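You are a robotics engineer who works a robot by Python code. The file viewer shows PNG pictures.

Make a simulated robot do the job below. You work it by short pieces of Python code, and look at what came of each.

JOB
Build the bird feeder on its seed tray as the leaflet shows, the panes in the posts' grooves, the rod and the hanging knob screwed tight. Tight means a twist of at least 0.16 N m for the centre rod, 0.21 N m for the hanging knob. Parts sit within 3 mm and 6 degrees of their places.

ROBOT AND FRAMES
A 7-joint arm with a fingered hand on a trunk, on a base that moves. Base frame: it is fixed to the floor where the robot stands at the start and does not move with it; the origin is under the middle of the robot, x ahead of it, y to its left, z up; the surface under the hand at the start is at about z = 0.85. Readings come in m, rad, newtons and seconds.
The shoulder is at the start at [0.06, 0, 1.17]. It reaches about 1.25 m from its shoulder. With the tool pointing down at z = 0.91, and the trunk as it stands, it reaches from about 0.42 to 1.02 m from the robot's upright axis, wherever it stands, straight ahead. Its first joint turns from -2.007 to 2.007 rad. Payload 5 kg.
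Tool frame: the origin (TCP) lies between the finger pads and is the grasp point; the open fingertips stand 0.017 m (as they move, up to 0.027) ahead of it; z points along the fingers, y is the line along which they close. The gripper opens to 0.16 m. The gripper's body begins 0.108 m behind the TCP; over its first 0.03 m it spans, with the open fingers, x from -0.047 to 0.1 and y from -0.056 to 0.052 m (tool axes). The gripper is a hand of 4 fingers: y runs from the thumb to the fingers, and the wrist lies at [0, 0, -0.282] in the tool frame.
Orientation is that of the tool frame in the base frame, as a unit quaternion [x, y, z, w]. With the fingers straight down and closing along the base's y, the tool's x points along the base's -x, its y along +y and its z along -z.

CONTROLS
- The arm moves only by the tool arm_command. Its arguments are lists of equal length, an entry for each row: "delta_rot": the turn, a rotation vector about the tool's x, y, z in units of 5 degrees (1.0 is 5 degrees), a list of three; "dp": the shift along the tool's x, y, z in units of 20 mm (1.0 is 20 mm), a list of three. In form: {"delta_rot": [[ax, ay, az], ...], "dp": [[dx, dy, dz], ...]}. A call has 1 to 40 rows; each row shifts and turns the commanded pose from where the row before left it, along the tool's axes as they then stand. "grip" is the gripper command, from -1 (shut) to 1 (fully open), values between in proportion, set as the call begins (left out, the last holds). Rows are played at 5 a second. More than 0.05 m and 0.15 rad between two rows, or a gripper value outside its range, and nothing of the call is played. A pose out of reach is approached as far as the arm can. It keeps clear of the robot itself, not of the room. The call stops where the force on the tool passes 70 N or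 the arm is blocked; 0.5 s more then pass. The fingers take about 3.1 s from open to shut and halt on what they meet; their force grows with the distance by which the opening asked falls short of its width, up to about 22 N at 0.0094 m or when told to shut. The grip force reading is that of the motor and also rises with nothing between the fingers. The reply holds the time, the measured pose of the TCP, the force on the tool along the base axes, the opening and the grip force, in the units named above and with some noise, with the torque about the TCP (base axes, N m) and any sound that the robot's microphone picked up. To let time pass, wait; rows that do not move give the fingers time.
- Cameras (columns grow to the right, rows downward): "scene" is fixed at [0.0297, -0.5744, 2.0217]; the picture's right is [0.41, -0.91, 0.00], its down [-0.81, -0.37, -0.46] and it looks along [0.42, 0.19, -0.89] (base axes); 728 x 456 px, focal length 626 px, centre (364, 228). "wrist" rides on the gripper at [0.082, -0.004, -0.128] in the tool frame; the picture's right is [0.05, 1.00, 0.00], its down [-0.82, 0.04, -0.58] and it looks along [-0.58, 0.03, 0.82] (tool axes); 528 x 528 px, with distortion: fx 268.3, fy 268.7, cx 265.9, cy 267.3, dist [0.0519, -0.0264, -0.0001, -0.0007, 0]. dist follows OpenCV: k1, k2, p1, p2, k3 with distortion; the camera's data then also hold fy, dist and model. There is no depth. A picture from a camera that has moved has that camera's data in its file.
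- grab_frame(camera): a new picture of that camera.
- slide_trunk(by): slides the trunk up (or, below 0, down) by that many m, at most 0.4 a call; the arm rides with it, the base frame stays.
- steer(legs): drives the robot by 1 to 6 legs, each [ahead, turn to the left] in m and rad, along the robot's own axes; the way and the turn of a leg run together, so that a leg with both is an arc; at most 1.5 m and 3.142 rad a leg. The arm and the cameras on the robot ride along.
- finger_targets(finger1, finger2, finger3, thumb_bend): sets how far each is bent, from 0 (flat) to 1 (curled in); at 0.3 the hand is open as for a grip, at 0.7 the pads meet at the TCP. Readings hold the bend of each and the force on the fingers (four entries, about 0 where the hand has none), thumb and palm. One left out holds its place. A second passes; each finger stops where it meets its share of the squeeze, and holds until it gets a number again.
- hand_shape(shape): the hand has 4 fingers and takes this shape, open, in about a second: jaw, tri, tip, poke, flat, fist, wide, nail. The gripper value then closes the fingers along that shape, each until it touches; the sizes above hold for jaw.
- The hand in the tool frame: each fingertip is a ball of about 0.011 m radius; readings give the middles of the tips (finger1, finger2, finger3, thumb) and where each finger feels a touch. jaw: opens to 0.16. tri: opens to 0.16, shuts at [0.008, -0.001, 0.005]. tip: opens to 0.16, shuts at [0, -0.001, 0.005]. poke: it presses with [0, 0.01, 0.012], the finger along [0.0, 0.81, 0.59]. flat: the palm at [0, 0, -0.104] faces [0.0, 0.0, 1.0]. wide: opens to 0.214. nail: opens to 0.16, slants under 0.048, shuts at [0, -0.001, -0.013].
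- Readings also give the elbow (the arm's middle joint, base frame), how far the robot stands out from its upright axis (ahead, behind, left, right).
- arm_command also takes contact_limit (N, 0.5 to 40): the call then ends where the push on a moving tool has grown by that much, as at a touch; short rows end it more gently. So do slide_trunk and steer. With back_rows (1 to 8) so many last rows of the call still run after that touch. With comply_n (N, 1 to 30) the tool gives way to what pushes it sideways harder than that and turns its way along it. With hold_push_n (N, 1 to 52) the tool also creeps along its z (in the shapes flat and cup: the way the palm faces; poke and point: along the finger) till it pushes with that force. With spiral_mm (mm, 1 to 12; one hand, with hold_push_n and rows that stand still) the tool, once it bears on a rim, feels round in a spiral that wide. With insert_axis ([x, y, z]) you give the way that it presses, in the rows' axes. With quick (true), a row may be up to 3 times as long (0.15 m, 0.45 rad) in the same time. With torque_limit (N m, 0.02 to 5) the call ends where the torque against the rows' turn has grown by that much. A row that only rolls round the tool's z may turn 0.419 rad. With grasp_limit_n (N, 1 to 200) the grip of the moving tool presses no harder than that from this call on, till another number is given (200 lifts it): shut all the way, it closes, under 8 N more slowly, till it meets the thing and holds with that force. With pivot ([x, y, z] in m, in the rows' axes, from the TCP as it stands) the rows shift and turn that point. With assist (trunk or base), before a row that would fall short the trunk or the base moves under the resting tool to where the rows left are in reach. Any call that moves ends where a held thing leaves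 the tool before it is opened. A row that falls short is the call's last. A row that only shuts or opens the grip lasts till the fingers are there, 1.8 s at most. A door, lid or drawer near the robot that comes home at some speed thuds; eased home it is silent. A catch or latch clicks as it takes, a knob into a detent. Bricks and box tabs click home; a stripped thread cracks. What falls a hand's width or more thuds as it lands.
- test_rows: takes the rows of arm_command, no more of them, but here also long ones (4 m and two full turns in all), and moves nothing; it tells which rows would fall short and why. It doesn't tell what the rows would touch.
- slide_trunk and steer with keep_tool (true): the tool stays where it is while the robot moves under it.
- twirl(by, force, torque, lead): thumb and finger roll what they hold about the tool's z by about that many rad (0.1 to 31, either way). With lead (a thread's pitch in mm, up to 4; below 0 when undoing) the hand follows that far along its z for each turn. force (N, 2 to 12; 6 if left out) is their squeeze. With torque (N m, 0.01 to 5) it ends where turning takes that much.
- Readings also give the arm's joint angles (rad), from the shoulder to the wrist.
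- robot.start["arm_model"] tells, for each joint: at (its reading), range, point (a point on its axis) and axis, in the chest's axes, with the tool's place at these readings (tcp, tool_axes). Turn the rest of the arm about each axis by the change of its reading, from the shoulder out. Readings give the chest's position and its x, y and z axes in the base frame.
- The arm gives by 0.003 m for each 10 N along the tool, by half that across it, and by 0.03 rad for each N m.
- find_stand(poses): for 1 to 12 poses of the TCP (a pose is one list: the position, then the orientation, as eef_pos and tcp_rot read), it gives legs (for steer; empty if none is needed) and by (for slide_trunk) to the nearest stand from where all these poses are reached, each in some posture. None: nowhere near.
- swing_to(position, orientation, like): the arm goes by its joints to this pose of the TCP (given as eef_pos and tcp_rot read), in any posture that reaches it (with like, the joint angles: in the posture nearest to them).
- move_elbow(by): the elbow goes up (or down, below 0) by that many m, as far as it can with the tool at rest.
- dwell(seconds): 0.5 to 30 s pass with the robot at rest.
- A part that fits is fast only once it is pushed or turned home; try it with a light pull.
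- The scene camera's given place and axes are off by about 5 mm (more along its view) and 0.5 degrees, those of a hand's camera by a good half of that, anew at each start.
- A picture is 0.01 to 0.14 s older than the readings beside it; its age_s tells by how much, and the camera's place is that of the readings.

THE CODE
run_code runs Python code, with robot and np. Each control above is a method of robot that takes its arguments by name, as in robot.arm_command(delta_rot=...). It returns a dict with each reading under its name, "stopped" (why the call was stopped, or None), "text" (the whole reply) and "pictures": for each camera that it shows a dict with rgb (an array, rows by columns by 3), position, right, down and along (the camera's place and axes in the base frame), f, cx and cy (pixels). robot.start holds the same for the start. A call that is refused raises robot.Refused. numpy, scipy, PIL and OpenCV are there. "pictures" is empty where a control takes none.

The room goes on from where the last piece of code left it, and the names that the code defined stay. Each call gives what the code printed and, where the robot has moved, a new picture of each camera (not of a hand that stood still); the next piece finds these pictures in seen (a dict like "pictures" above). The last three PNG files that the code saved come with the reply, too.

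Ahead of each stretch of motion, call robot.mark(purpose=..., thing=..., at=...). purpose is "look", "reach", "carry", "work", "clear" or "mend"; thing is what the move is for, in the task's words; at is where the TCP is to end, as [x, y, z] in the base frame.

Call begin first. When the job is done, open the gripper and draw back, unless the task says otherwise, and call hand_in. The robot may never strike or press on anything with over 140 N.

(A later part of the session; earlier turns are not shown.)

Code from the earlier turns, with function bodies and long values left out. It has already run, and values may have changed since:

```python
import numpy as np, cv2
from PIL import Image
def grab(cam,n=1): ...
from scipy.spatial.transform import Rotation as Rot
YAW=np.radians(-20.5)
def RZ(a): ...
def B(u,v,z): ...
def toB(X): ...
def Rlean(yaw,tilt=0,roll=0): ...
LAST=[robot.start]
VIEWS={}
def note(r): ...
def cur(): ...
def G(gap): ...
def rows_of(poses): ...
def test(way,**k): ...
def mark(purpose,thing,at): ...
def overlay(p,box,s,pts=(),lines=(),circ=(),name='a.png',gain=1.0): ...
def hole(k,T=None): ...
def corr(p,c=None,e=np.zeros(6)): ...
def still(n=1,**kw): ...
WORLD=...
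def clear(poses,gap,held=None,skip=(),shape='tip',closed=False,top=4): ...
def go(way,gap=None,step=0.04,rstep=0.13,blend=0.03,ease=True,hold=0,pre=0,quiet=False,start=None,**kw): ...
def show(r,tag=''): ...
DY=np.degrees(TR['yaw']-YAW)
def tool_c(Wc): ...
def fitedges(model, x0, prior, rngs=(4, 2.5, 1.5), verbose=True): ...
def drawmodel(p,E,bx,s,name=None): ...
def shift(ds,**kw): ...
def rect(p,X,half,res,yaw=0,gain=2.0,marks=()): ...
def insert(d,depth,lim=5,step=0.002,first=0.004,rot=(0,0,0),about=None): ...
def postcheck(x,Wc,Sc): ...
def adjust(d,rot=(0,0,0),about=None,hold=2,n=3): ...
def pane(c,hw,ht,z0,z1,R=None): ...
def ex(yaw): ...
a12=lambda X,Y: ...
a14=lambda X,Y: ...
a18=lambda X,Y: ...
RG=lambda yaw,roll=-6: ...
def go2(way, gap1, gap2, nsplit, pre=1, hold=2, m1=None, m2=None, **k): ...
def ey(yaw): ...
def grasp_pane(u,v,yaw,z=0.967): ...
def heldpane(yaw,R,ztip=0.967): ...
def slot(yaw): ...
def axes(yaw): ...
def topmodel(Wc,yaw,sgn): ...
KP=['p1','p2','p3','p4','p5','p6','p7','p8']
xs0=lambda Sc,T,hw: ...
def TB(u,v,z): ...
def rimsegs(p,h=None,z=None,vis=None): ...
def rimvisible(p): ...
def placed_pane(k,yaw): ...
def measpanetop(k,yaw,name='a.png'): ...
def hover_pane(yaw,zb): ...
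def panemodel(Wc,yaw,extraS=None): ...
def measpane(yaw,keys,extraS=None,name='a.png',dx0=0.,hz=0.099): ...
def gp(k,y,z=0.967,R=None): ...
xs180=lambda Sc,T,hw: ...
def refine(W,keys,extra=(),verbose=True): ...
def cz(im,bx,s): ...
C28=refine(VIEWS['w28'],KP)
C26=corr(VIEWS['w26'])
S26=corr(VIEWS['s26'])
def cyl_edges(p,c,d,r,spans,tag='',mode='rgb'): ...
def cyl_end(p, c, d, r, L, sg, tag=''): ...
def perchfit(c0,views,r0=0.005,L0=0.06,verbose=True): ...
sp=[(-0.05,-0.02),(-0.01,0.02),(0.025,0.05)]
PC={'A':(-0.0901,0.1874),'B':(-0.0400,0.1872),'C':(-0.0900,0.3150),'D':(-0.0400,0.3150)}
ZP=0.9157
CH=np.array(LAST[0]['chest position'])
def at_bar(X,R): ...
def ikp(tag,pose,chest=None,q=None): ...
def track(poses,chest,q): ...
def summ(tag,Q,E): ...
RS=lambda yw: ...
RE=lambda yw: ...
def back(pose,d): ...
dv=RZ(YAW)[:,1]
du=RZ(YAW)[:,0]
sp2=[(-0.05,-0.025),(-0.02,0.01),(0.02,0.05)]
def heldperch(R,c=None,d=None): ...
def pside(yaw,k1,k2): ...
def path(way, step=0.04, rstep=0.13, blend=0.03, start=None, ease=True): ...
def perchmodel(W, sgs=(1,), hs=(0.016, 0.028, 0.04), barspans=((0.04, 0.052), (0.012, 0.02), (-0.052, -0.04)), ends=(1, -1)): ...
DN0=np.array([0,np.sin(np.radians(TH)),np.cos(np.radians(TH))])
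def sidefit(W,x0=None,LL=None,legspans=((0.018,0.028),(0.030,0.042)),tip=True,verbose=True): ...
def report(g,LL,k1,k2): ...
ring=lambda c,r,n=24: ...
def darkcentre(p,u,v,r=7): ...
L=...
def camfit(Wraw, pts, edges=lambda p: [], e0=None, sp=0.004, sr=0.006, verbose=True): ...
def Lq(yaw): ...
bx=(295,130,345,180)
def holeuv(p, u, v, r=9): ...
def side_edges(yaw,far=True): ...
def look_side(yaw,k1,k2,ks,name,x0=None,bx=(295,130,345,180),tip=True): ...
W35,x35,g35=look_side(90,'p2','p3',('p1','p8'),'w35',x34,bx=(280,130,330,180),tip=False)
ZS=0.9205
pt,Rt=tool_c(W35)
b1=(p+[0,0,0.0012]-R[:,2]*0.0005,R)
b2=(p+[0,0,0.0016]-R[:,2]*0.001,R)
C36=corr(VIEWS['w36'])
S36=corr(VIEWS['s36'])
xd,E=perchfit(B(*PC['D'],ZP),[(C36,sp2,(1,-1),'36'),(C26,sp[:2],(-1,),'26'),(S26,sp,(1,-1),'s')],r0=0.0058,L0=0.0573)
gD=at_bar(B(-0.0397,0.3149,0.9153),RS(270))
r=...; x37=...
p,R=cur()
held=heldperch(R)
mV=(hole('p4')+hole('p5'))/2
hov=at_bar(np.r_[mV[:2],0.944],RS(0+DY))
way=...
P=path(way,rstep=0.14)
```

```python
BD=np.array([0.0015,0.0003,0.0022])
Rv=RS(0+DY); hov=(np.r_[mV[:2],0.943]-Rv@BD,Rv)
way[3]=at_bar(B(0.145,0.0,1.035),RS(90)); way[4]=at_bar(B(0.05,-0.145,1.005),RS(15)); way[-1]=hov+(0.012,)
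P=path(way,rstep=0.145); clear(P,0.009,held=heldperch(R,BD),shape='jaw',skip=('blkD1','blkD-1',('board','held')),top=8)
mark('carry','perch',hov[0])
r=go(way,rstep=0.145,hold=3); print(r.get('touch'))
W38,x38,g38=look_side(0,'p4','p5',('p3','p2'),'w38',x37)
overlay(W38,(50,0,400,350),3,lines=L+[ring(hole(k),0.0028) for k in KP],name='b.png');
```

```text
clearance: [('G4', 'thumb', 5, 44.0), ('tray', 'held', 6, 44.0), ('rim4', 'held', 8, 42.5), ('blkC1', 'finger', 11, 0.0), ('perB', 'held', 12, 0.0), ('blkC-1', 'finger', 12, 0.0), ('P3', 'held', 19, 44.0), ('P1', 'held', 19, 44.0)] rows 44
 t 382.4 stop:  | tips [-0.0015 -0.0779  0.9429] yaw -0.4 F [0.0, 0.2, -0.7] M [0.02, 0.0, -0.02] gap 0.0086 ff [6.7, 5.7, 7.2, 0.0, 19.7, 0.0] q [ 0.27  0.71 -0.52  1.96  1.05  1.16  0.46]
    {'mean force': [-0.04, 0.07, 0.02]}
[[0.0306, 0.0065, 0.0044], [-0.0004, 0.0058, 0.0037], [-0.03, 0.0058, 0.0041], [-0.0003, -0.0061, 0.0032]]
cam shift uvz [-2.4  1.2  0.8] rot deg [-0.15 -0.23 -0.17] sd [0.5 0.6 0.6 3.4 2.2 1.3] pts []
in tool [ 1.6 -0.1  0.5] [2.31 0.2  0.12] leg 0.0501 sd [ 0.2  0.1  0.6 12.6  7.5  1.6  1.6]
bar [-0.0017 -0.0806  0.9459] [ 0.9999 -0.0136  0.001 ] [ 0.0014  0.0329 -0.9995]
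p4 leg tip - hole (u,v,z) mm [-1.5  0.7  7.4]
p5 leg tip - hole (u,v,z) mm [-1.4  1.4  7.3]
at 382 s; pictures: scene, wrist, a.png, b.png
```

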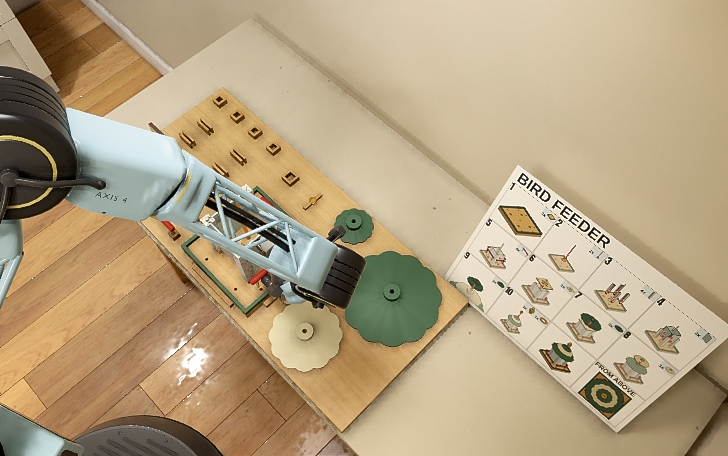

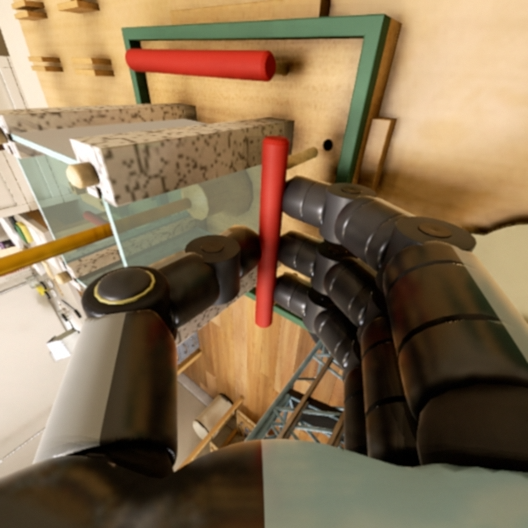

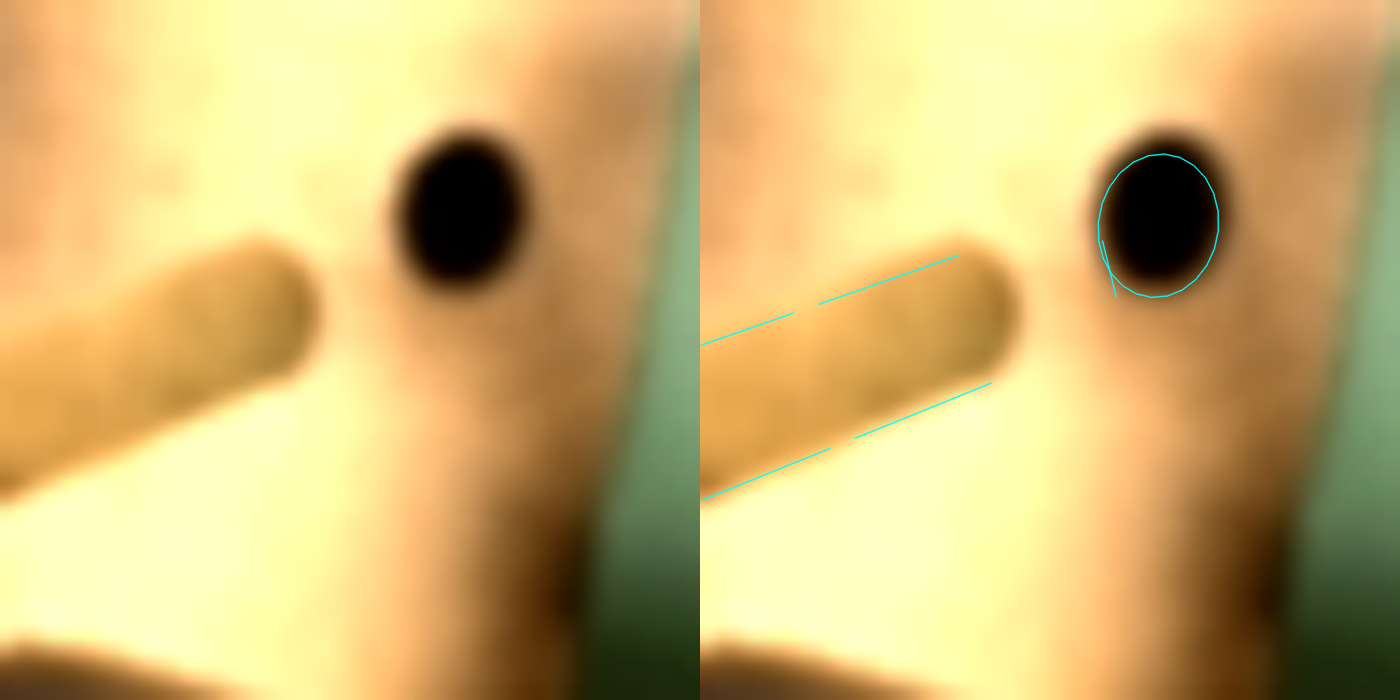

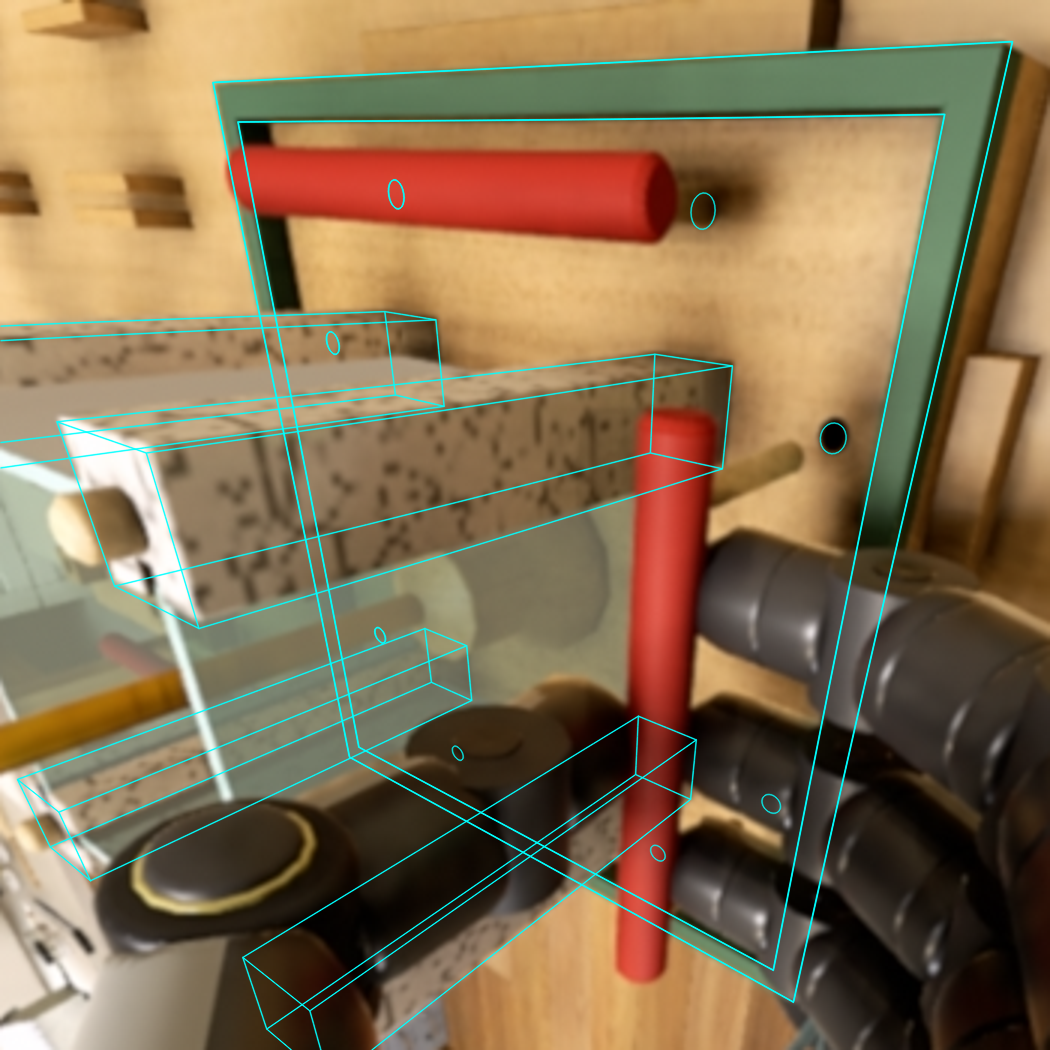

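```python
def sidefit(W,x0=None,LL=None,legspans=((0.018,0.028),(0.030,0.042)),tip=True,verbose=True,c0=(0,-0.0005,0.005)):
    geo=perchmodel(W)
    def m(x):
        c,d,dn=geo(x,DN0); E=cyl_edges(W,c,d,0.0058,((0.042,0.052),(0.013,0.019),(-0.052,-0.04)),'b')+cyl_end(W,c,d,0.0058,0.0573,1,'b')+cyl_end(W,c,d,0.0058,0.0573,-1,'b')
        t=c+0.045*d; E+=cyl_edges(W,t,dn,0.0025,legspans,'l')
        if tip: E+=cyl_end(W,t,dn,0.0025,x[6],1,'t')
        return E
    xp=np.r_[c0,0,0,0,LL or 0.0438]; x0=xp if x0 is None else x0
    x,sd=fitedges(m,x0,lambda x:(x-xp)/[0.003,0.001,0.0006,0.04,0.008,0.01,0.0002 if LL else 0.002],rngs=(3,2,1.5),verbose=verbose)
    print('in tool',np.round(x[:3]*1000,1),np.round(np.degrees(x[3:6]),2),'leg',round(x[6],4),'sd',np.round(sd*1000,1)); return x,m(x),geo(x,DN0)
W=corr(VIEWS['w38']); q=holeuv(W,328,145); print(q)
W38,e38=camfit(VIEWS['w38'],[(hole('p4'),q)],side_edges(0))
x38,E,g38=sidefit(W38,None,LL=0.0438,c0=(0.0015,0,0.0022)); print('bar',toB(g38[0]),g38[1]@RZ(YAW),g38[2]@RZ(YAW)); report(g38,x38[6],'p4','p5')
overlay(W38,(295,130,345,180),14,lines=[[e[1],e[2]] for e in E]+[ring(hole('p4'),0.0028)],gain=1.2);
```

```text
[315.9519 153.2981]
edges [('rimA', -0.8), ('rimA', 0.2), ('rimA', 0.1), ('rimA', 0.1), ('rimB', -0.2), ('rimI', -1.0), ('rimI', -0.2), ('rimF', -0.0), ('foot', 1.5), ('pe', 0.2), ('top', -3.7)]
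cam shift uvz [ 6.8 -0.8  2.6] rot deg [-1.78  0.64  0.88] sd [0.5 0.7 0.8 4.4 2.5 2.1] pts [array([-0.4,  0.2])]
edges [('b+', 0.1), ('b-', -0.1), ('b+', 0.2), ('b-', -0.1), ('b+', -0.1), ('b-', -0.0), ('be', -0.5), ('be', -0.9), ('l+', 0.2), ('l-', 0.1), ('l+', -1.0), ('l-', -0.5), ('te', 1.3)]
in tool [ 2.1 -0.1 -0.3] [0.37 1.18 0.06] leg 0.0439 sd [ 0.3  0.1  1.  19.4 15.4  1.7  0.2]
bar [ 0.0051 -0.0876  0.9476] [ 1.     -0.0045  0.0006] [ 0.0005 -0.0295 -0.9996]
p4 leg tip - hole (u,v,z) mm [ 5.3 -8.8 15.2]
p5 leg tip - hole (u,v,z) mm [ 5.4 -8.9 15.2]
at 382 s; pictures: a.png
```

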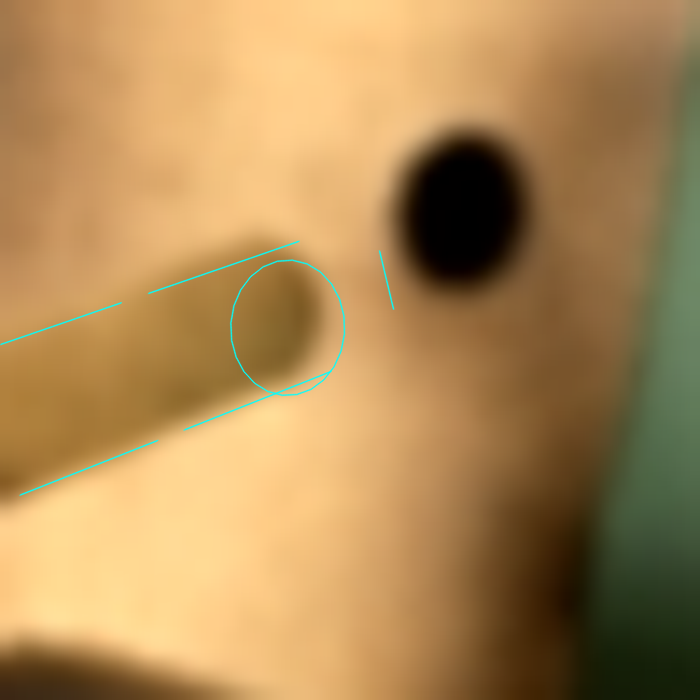

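```python
W38,e38=camfit(VIEWS['w38'],[(hole('p4'),np.array([328.07,145.0]))],side_edges(0))
x38,E,g38=sidefit(W38,np.r_[0.0015,0,0.0018,0.04,0,0,0.0438],LL=0.0438,c0=(0.0015,0,0.0020)); print('bar',toB(g38[0]),g38[1]@RZ(YAW),g38[2]@RZ(YAW)); report(g38,x38[6],'p4','p5')
overlay(W38,(295,130,345,180),14,lines=[[e[1],e[2]] for e in E]+[ring(hole('p4'),0.0028)],gain=1.2);
drawmodel(W38,E,(245,125,345,335),5,'b.png');
```

```text
edges [('rimA', 0.0), ('rimA', -0.1), ('rimA', 0.1), ('rimA', 0.1), ('rimB', -0.1), ('rimI', 0.3), ('rimI', -0.9), ('rimF', 0.1), ('foot', 0.4), ('pe', 0.2), ('top', -0.2)]
cam shift uvz [-3.9  1.5  1.9] rot deg [-0.35 -0.56 -0.31] sd [0.5 0.5 0.6 3.1 2.2 1.1] pts [array([-0.1,  0.4])]
edges [('b+', -0.2), ('b-', 0.1), ('b+', 0.0), ('b-', 0.0), ('b+', -0.0), ('b-', 0.0), ('be', 0.7), ('be', -0.1), ('l+', 0.2), ('l-', 0.3), ('l+', -1.0), ('l-', 0.0), ('te', -0.1)]
in tool [ 1.2 -0.1  0.9] [ 3.5  -0.09  0.16] leg 0.0438 sd [0.2 0.1 0.5 6.7 6.7 1.7 0.2]
bar [-0.0027 -0.0802  0.9459] [ 0.9999 -0.0135  0.0023] [ 0.003   0.0503 -0.9987]
p4 leg tip - hole (u,v,z) mm [-2.4  1.6 13.8]
p5 leg tip - hole (u,v,z) mm [-2.3  2.3 13.6]
at 382 s; pictures: a.png, b.png
```

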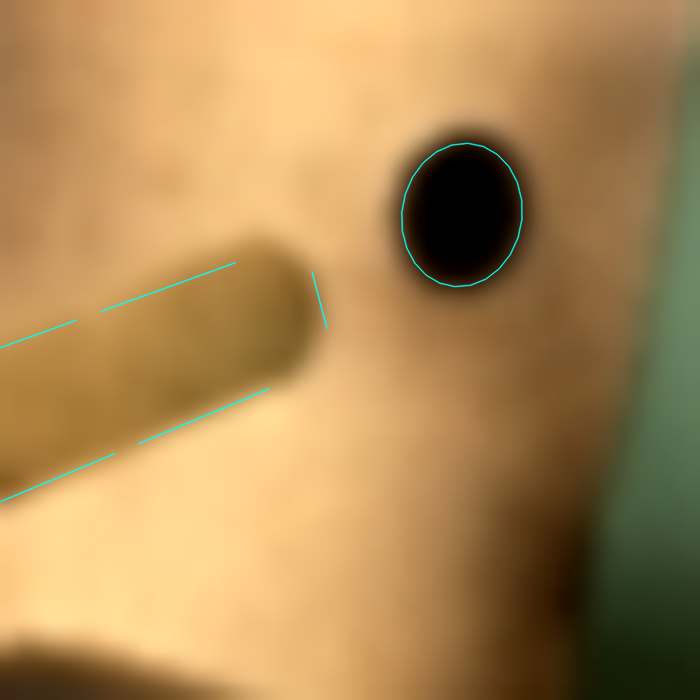

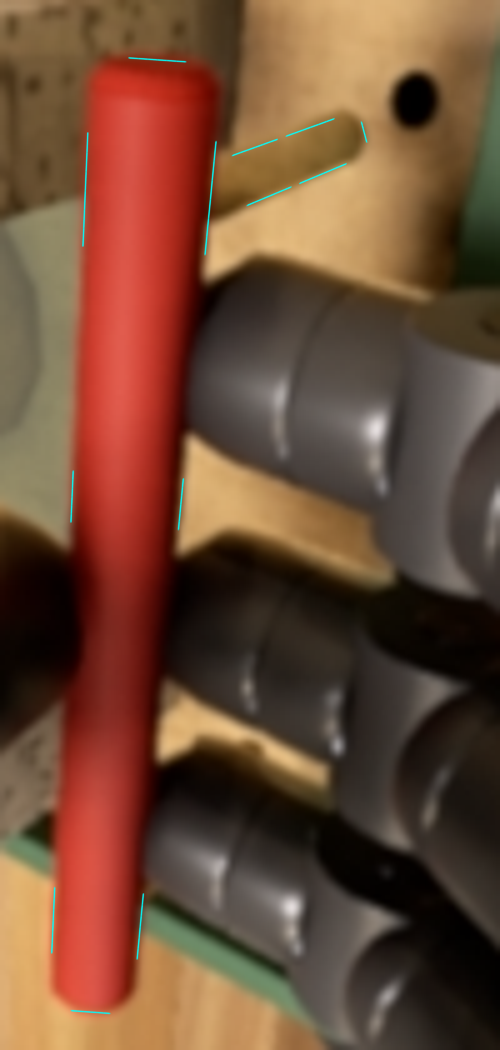

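```python
tipm=g38[0]+g38[2]*0.0438
pt,Rt=tool_c(W38); Q=Rot.from_rotvec(RZ(YAW)@np.radians([-1.6,0,0.5])).as_matrix(); d=RZ(YAW)@np.array([0.0021,-0.0019,-0.0095])
f1=(tipm+Q@(pt-tipm)+d,Q@Rt); clear([f1,(f1[0]+[0,0,-0.015],f1[1])],0.009,shape='jaw',top=4)
p,R=cur()
r=adjust(d,rot=(-1.6,0,0.5),about=tipm+(p-pt),n=4,hold=2)
VIEWS['w39']=grab('wrist',5)
W39,e39=camfit(VIEWS['w39'],[],side_edges(0),e38*0.7)
x39,E,g39=sidefit(W39,x38,LL=0.0438,c0=(0.0015,0,0.0020),verbose=False); print('bar',toB(g39[0]),g39[1]@RZ(YAW),g39[2]@RZ(YAW)); report(g39,x39[6],'p4','p5')
Image.fromarray(np.hstack([overlay(W39,bx,14,name=None,gain=1.2),overlay(W39,bx,14,lines=[[e[1],e[2]] for e in E]+[ring(hole('p4'),0.0028)],name=None,gain=1.2)])).save('a.png')
```

```text
clearance: [('rim4', 'finger', 1, 1.0), ('G4', 'thumb', 2, 0.5), ('roofs', 'finger', 5, 1.0), ('tray', 'finger', 9, 1.0)] rows 1
 t 383.7 stop:  | tips [ 0.0011 -0.0786  0.9336] yaw 0.1 F [0.6, 0.4, 0.5] M [0.01, 0.0, 0.03] gap 0.0083 ff [6.7, 5.5, 6.8, 0.0, 18.6, 0.0] q [ 0.26  0.73 -0.53  1.95  1.06  1.15  0.44]
    {'mean force': [-0.34, -0.26, -0.27]}
edges [('rimA', 0.2), ('rimA', -0.1), ('rimA', -0.1), ('rimA', 0.1), ('rimB', -0.1), ('rimI', 0.4), ('rimI', -0.6), ('rimF', 0.1), ('foot', 0.5), ('pe', 0.3), ('top', 1.2)]
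cam shift uvz [-3.4  0.4  0.7] rot deg [-0.33 -0.32 -0.19] sd [0.5 0.6 0.6 3.5 2.2 1.2] pts []
in tool [ 1.7 -0.4  0.7] [ 2.08 -0.16 -0.06] leg 0.0438 sd [0.2 0.1 0.6 8.4 7.3 2.5 0.2]
bar [ 0.0003 -0.082   0.9363] [1.     0.0002 0.0049] [ 0.0049  0.0064 -1.    ]
p4 leg tip - hole (u,v,z) mm [ 0.6 -1.5  4.3]
p5 leg tip - hole (u,v,z) mm [ 0.7 -2.   3.8]
at 384 s; pictures: scene, wrist, a.png
```

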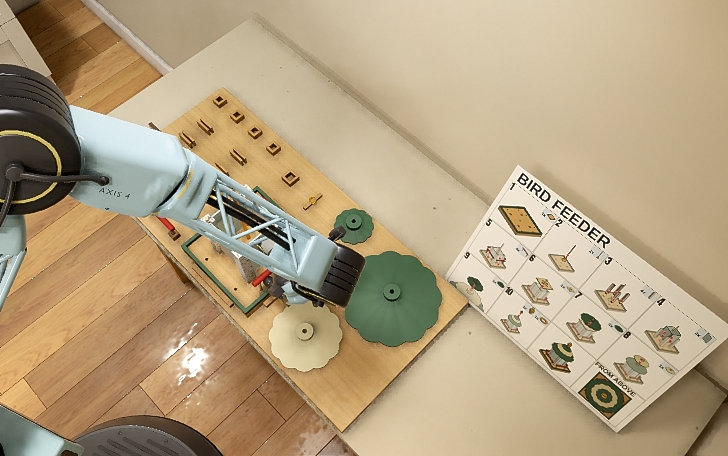

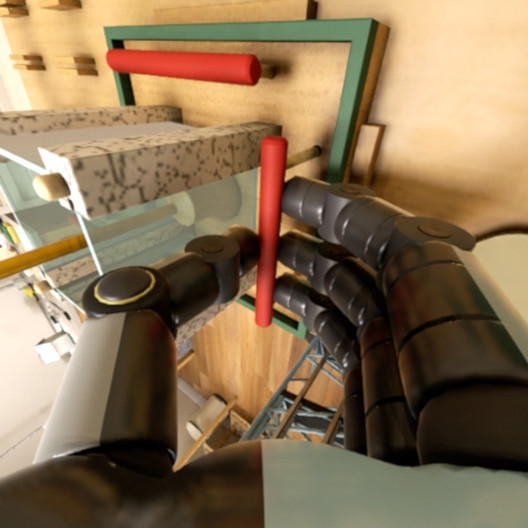

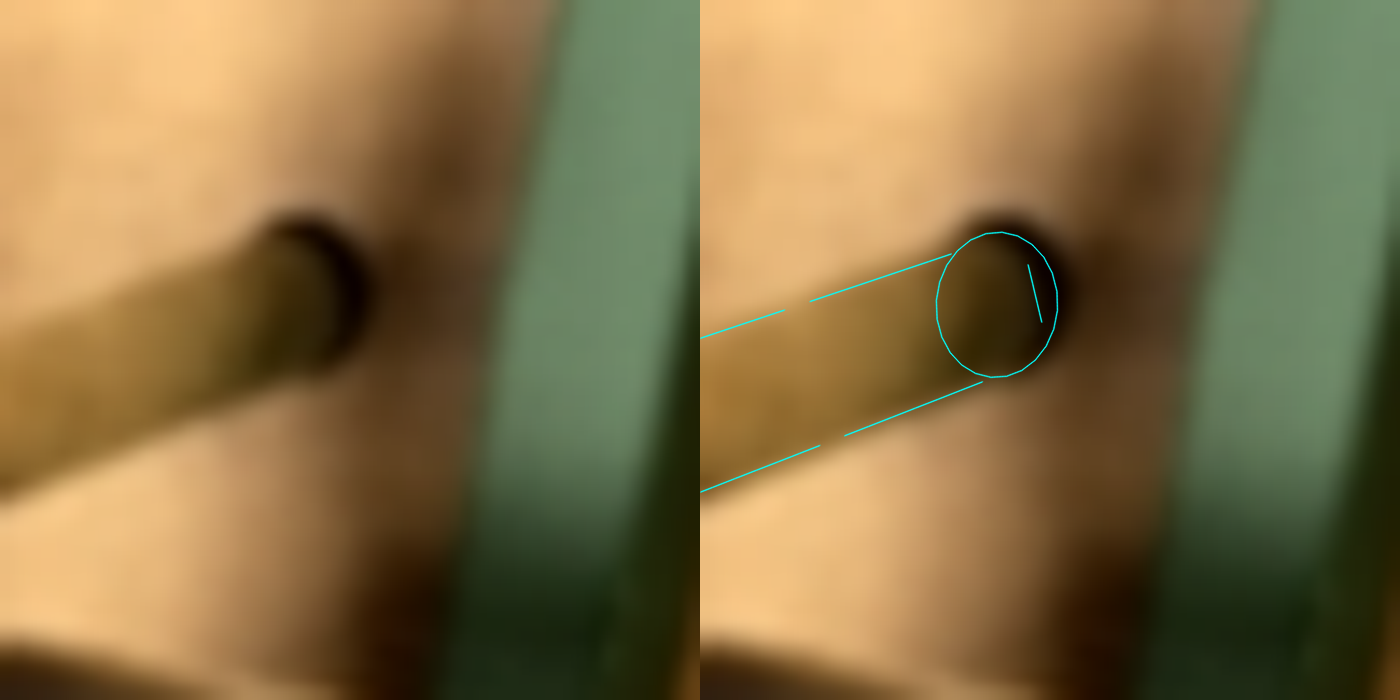

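```python
pt,Rt=tool_c(W39); p,R=cur()
mark('carry','perch',np.r_[mV[:2],0.919])
r=insert(RZ(YAW)@np.array([-0.0003,0.0012,0]),0.018,lim=2.5,step=0.0015,first=0.001,rot=(0,0,-0.3),about=g39[0]+g39[2]*0.0438+(p-pt)); print(r.get('touch'))
VIEWS['w40']=grab('wrist',4)
W40,e40=camfit(VIEWS['w40'],[],side_edges(0),e39,verbose=False)
x40,E,g40=sidefit(W40,x39,LL=0.0438,c0=(0.0015,0,0.0020),verbose=False,tip=False,legspans=((0.018,0.024),(0.024,0.03))); print('bar',toB(g40[0]),g40[1]@RZ(YAW),g40[2]@RZ(YAW)); report(g40,x40[6],'p4','p5')
```

```text
t 387.3 stop: stopped in row 15: the force on the tool changed by as much as was ask | tips [ 0.0004 -0.0794  0.9183] yaw -0.4 F [0.7, 0.8, 0.6] M [0.04, 0.02, 0.01] gap 0.0083 ff [6.9, 6.0, 6.9, 0.1, 20.3, 0.0] q [ 0.27  0.75 -0.52  1.96  1.08  1.13  0.43]
[[0.0299, 0.0049, 0.004], [-0.0005, 0.0047, 0.004], [-0.0293, 0.0049, 0.0041], [0.0, -0.0063, 0.0025]]
cam shift uvz [-2.6  1.4  0.3] rot deg [-0.31 -0.45 -0.29] sd [0.4 0.4 0.5 2.9 1.9 1. ] pts []
in tool [ 1.7 -0.7  0.4] [ 1.82  0.12 -0.23] leg 0.0438 sd [ 0.2  0.1  0.6 15.1  7.6  1.9  0.2]
bar [ 0.0006 -0.0815  0.9208] [ 0.9999 -0.0104  0.0125] [ 0.0125  0.0029 -0.9999]
p4 leg tip - hole (u,v,z) mm [  1.3  -1.6 -10.9]
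p5 leg tip - hole (u,v,z) mm [  1.4  -1.2 -12.1]
at 387 s; pictures: scene, wrist
```

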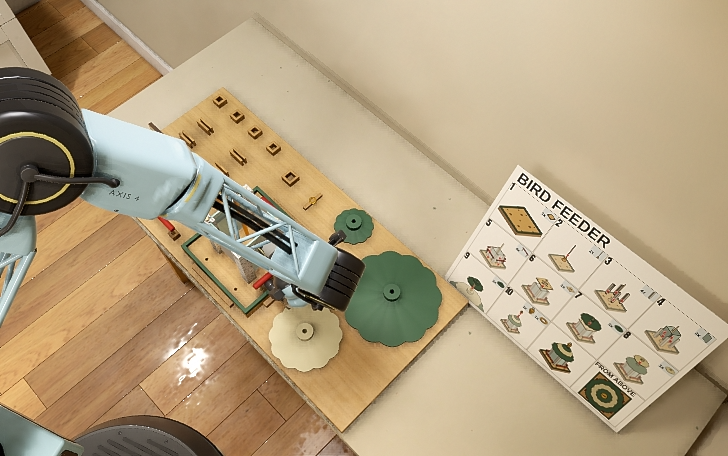

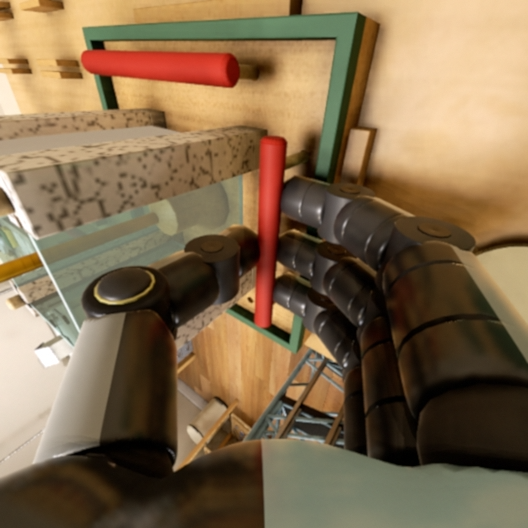

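```python
WORLD['perV']=(0,-0.0802,0.0575,0.0058,ZS-0.0058,ZS+0.0058)
p,R=cur(); TE=15
RE=lambda yw:Rlean(yw,TE,0)
gA=(B(*PC['A'],ZP)-RE(180)@np.array([0,-0.001,0.008]),RE(180))
hovA=(gA[0]+[0,0,0.045],gA[1])
way=[back((p,R),0.03)+(0.015,),at_bar(B(-0.03,-0.135,1.0),Rlean(15,0,22)),at_bar(B(-0.15,-0.06,1.02),Rlean(70,0,0)),at_bar(B(-0.15,0.1,1.0),Rlean(135,4,0)),(hovA[0]+[0,0,0.01],hovA[1]),hovA+(0.02,)]
P=path(way,rstep=0.145); clear(P,0.017,shape='jaw',top=7); print(test(way,rstep=0.145)['text'][:200]); summ('',*track(P,CH,np.array(LAST[0]['joint angles'])))
clear([hovA,hovA],0.16,shape='tip',top=4)
```

```text
clearance: [('rim4', 'finger', -2, 0.0), ('perV', 'thumb', 0, 0.5), ('roofs', 'finger', 1, 0.0), ('perV', 'finger', 1, 0.5), ('G4', 'thumb', 3, 0.0), ('tray', 'finger', 6, 0.0), ('P1', 'finger', 16, 10.0)] rows 28
every row is in reach
fingertips at the last pose, as now bent (base frame): [[0.39, 0.084, 0.952], [0.418, 0.075, 0.96], [0.445, 0.065, 0.968], [0.408, 0.048, 0.962]]
 err 0.000 margin 0.21 j4 min|j6| 0.32 travel [0.5 0.8 0.6 0.5 1.6 0.8 1.2] end [-0.12  0.37  0.07  2.27 -0.52  0.32 -0.55]
clearance: [('P2', 'thumb', 40, 0.0), ('perA', 'finger', 42, 0.0), ('perA', 'thumb', 44, 0.0), ('P2pin', 'thumb', 51, 0.0)] rows 1
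at 387 s; pictures: scene, wrist
```

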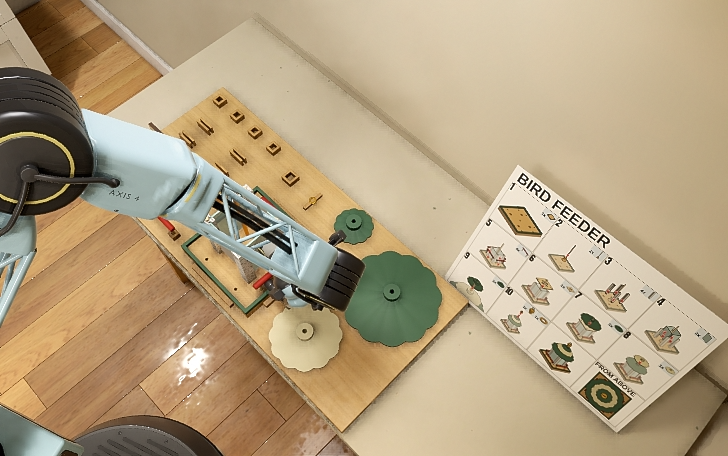

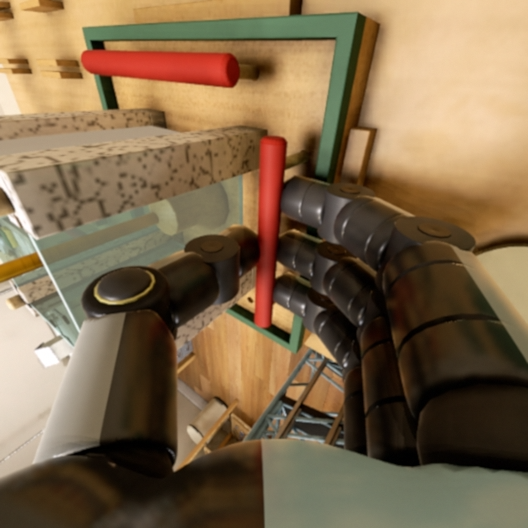

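```python
mark('clear','perch',back((p,R),0.03)[0])
b1=(p+[0,0,0.0008]-R[:,2]*0.0004,R); b2=(p+[0,0,0.0012]-R[:,2]*0.001,R)
r=note(robot.arm_command(**rows_of([(p,R),b1,b2,b2,b2]),grip=G(0.017))); show(r); print(r.get('touch'))
mark('reach','perch',gA[0])
r=go(way,rstep=0.145)
r=note(robot.hand_shape(shape='tip'))
hov2=(gA[0]-gA[1][:,2]*0.024,gA[1])
r=go([hov2],step=0.012,gap=0.128,hold=2); print(r['fingertips'])
VIEWS['w41']=grab('wrist',4); C41=corr(VIEWS['w41']); VIEWS['s41']=grab('scene',4); S41=corr(VIEWS['s41'])
xa,E=perchfit(B(*PC['A'],ZP),[(C41,sp2,(1,-1),'41'),(C26,sp,(1,-1),'26'),(S26,sp,(1,-1),'s'),(C28,sp,(-1,),'28')],r0=0.0058,L0=0.0573)
p,R=cur(); print('bar in tool',R.T@(xa[:3]-p), R.T@(B(*PC['A'],ZP)-p), R.T@dv)
drawmodel(C41,E,(130,150,400,290),5,'a.png');
```

```text
t 388.6 stop:  | tips [ 0.0014 -0.0784  0.92  ] yaw -0.5 F [0.8, -0.5, -0.7] M [-0.04, 0.0, 0.01] gap 0.0181 ff [0.0, 0.1, 0.1, 0.1, 0.0, 0.0] q [ 0.26  0.75 -0.52  1.96  1.08  1.13  0.43]
    {'mean force': [0.2, 0.04, 0.04]}
None
 t 394.8 stop:  | tips [-0.0918  0.1859  0.9614] yaw 179.9 F [0.7, -1.6, 0.2] M [-0.01, 0.0, 0.04] gap 0.0172 ff [0.1, 0.1, 0.1, 0.1, 0.0, 0.0] q [-0.38  0.38 -0.22  2.27 -0.19  0.28 -0.86]
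 t 397.4 stop:  | tips [-0.0982  0.1868  0.9415] yaw -179.6 F [0.5, -0.4, 0.2] M [0.03, 0.03, 0.0] gap 0.1265 ff [0.0, 0.1, 0.0, 0.0, 0.0, 0.0] q [-0.39  0.41 -0.23  2.29 -0.2   0.23 -0.84]
    {'mean force': [0.11, 0.18, -0.47]}
[[0.0302, 0.1245, -0.0153], [-0.0003, 0.0739, 0.0063], [-0.03, 0.1243, -0.0152], [0.0003, -0.0776, 0.004]]
edges [('41+', -0.1), ('41-', -0.4), ('41+', 0.0), ('41-', -0.2), ('41+', -0.1), ('41-', 1.2), ('41e', 0.3), ('41e', 0.0), ('26+', 0.1), ('26-', 0.2), ('26+', -0.0), ('26-', -0.0), ('26+', -0.2), ('26-', -0.0), ('26e', -0.9), ('26e', -0.9), ('s+', 0.3), ('s-', 0.2), ('s+', 0.2), ('s-', 0.2), ('s+', 0.2), ('s-', 0.2), ('se', 0.1), ('se', 0.7), ('28+', -0.0), ('28-', -0.3), ('28+', -0.0), ('28-', -0.2), ('28+', 0.0), ('28-', -0.1), ('28e', 0.7)]
[-0.0904  0.187   0.9146] 0.04 [0.0059 0.0576] sd [0.1  0.2  0.11 2.59 0.06 0.21]
bar in tool [-0.0005 -0.0013  0.033 ] [-0.001  -0.0009  0.032 ] [-0.0062  1.      0.0013]
at 397 s; pictures: scene, wrist, a.png
```

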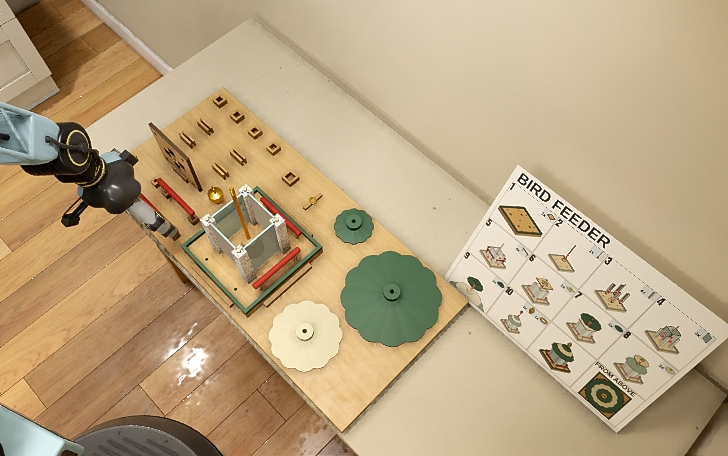

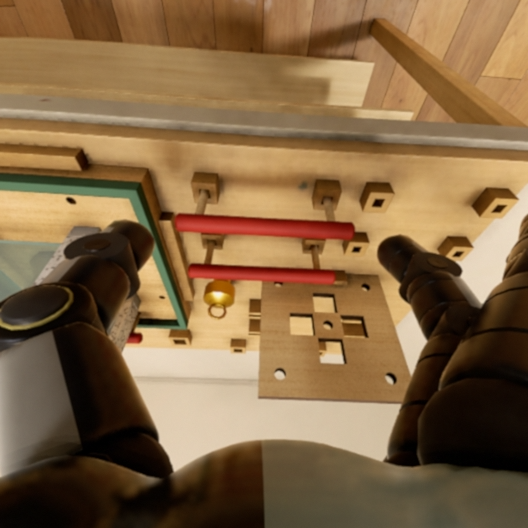

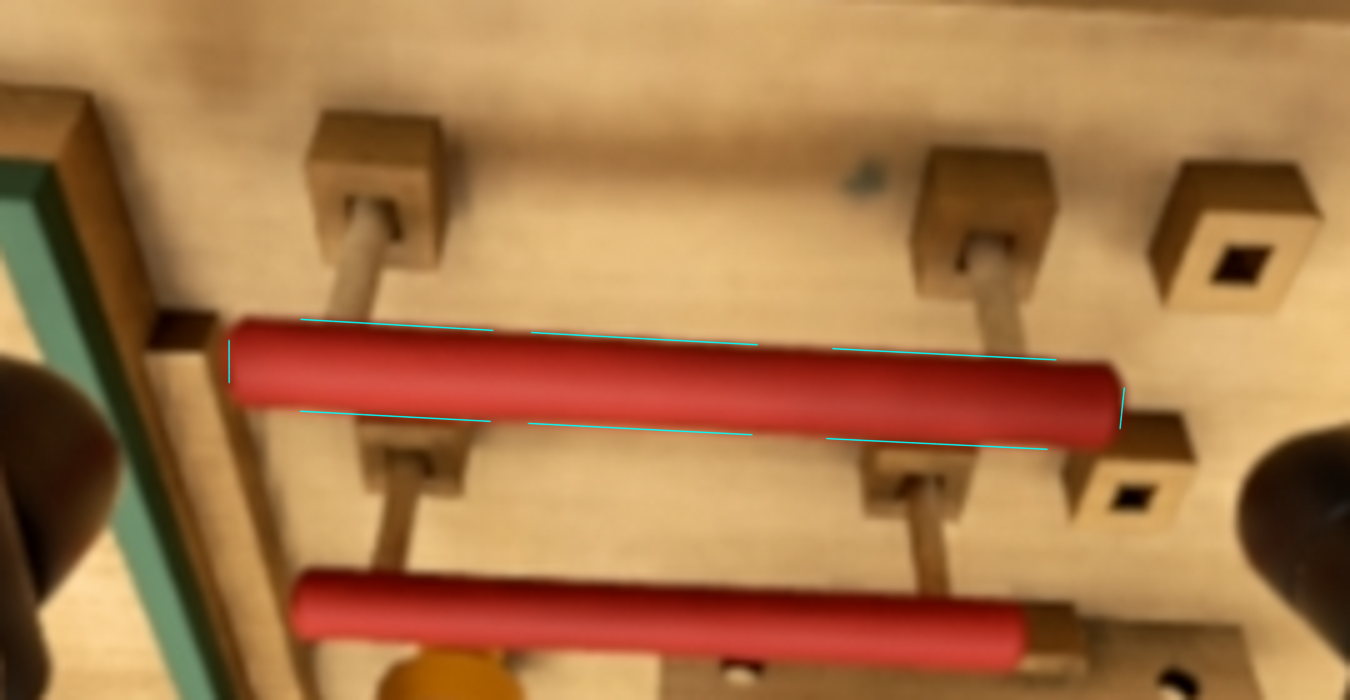

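```python
EC=np.array([0,-0.0015,0.0048]); RE=lambda yw:Rlean(yw,TE,-0.9)
gA=(B(-0.0903,0.187,0.9152)-RE(180)@EC,RE(180))
mark('reach','perch',gA[0])
r=go([gA],step=0.012,contact_limit=5,hold=1)
VIEWS['w42']=grab('wrist',3); C42=corr(VIEWS['w42'])
xa2,E=perchfit(B(-0.0903,0.187,0.9152),[(C42,sp2,(),'42'),(C26,sp,(1,-1),'26'),(S26,sp,(1,-1),'s'),(C28,sp,(-1,),'28')],r0=0.0058,L0=0.0573,verbose=False)
p,R=cur(); bt=R.T@(xa2[:3]-p); print('bar in tool',bt,r['fingertips'])
if not r['stopped'] and abs(bt[0])<0.002 and abs(bt[2]-EC[2])<0.0025:
    r=still(1,grip=-1); show(r); print(r.get('touch'),r['fingertips'])
```

```text
t 399.1 stop:  | tips [-0.0893  0.1876  0.9159] yaw -179.7 F [-0.4, 0.5, -0.3] M [-0.01, 0.03, -0.01] gap 0.1265 ff [0.0, 0.0, 0.0, 0.1, 0.0, 0.0] q [-0.35  0.47 -0.2   2.27 -0.19  0.18 -0.86]
[-0.0896  0.1859  0.9158] -0.16 [0.0059 0.0562] sd [0.12 0.25 0.09 2.49 0.06 0.26]
bar in tool [ 0.0003 -0.0031  0.005 ] [[0.0302, 0.1245, -0.0153], [-0.0001, 0.0746, 0.0062], [-0.0302, 0.1246, -0.0153], [0.0003, -0.0776, 0.004]]
 t 400.8 stop:  | tips [-0.0905  0.1876  0.9158] yaw -179.8 F [0.4, 1.2, 2.1] M [-0.14, 0.06, 0.01] gap 0.1074 ff [0.0, 22.9, 0.0, 0.1, 22.6, 0.0] q [-0.34  0.47 -0.19  2.28 -0.19  0.18 -0.86]
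    {'mean force': [0.12, 0.11, 0.87]}
[None, [0.0004, 0.0565, 0.0064], None, [-0.0001, -0.0597, 0.0035]] [[0.0296, 0.106, -0.0017], [-0.0002, 0.0635, 0.0061], [-0.03, 0.1057, -0.0024], [0.0002, -0.0694, 0.0048]]
at 401 s; pictures: scene, wrist
```

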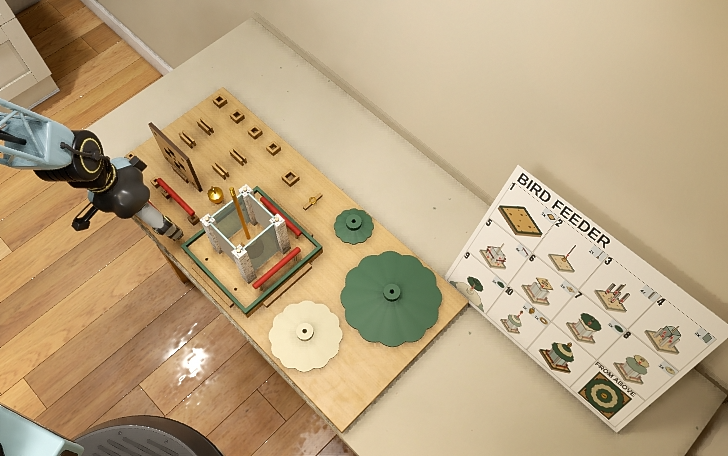

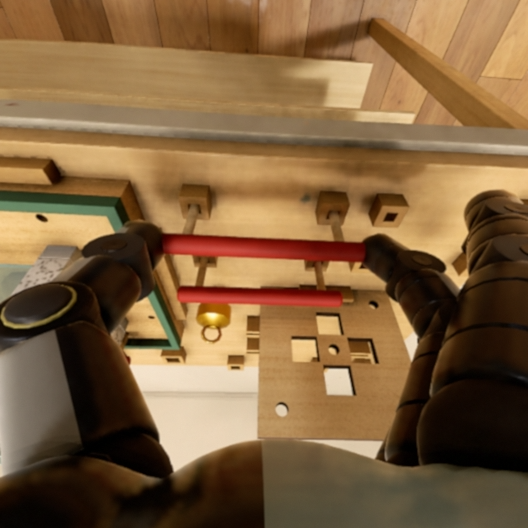

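```python
VIEWS['w43']=grab('wrist',4)
p,R=cur(); WORLD.pop('perA'); BE=np.array([0,-0.003,0.0052]); held=heldperch(R,BE,np.array([0,1.,0]))
mN=(hole('p6')+hole('p7'))/2; Rn=RE(180+DY); hov=(np.r_[mN[:2],0.9415]-Rn@BE,Rn)
way=[(p+[0,0,0.04],R,0.012),(hov[0]+[0,0,0.018]-0.008*du,Rn),hov+(0.012,)]
P=path(way,blend=0.02); clear(P,0.108,held=held,shape='tip',closed=True,skip=('blkA1','blkA-1',('board','held')),top=8); print(test(way)['text'][:100])
```

```text
clearance: [('tray', 'held', 4, 12.0), ('rim2', 'held', 9, 10.75), ('P2', 'idle', 9, 12.0), ('rim3', 'held', 11, 5.5), ('P1', 'thumb', 15, 12.0), ('P2', 'finger', 16, 12.0), ('rim3', 'thumb', 18, 0.0), ('P2pin', 'idle', 18, 12.0)] rows 12
every row is in reach
fingertips at the last pose, as now bent (base frame): [[0.367, -0.007, 0.941]
at 401 s; pictures: scene, wrist
```

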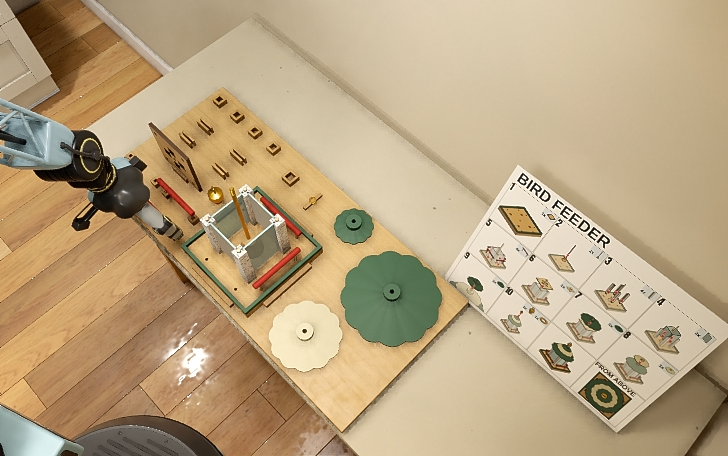

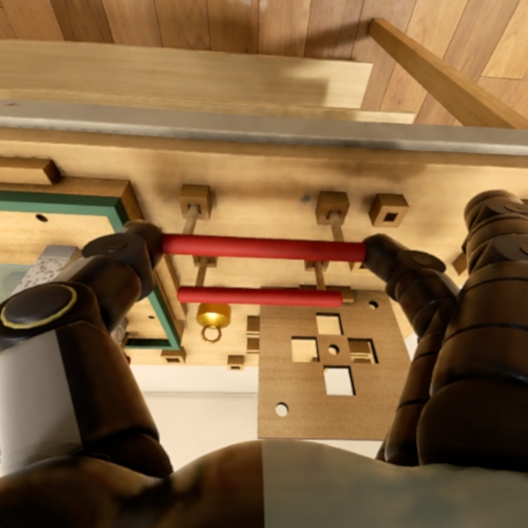

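```python
way=[(p+[0,0,0.046],R,0.012),(hov[0]+[0,0,0.022]-0.008*du,Rn,0.03),hov+(0.012,)]
mark('carry','perch',hov[0])
r=go(way,blend=0.02,hold=3); print(r.get('touch'))
VIEWS['w44']=grab('wrist',5); VIEWS['s44']=grab('scene',4); W=corr(VIEWS['w44'])
overlay(W,(90,130,440,300),4,lines=L+[ring(hole(k),0.0028) for k in KP],gain=1.2);
```

```text
t 404.5 stop:  | tips [-0.0806  0.0031  0.942 ] yaw 179.7 F [0.0, -0.2, 0.0] M [0.02, -0.01, 0.02] gap 0.1156 ff [0.1, 21.4, 0.0, 0.1, 21.4, 0.0] q [ 0.22  0.35  0.    2.4  -0.16  0.14 -1.27]
    {'mean force': [-0.07, -0.29, 0.14]}
[None, [-0.0002, 0.0562, 0.0061], None, [-0.0002, -0.0599, 0.0039]]
at 405 s; pictures: scene, wrist, a.png
```

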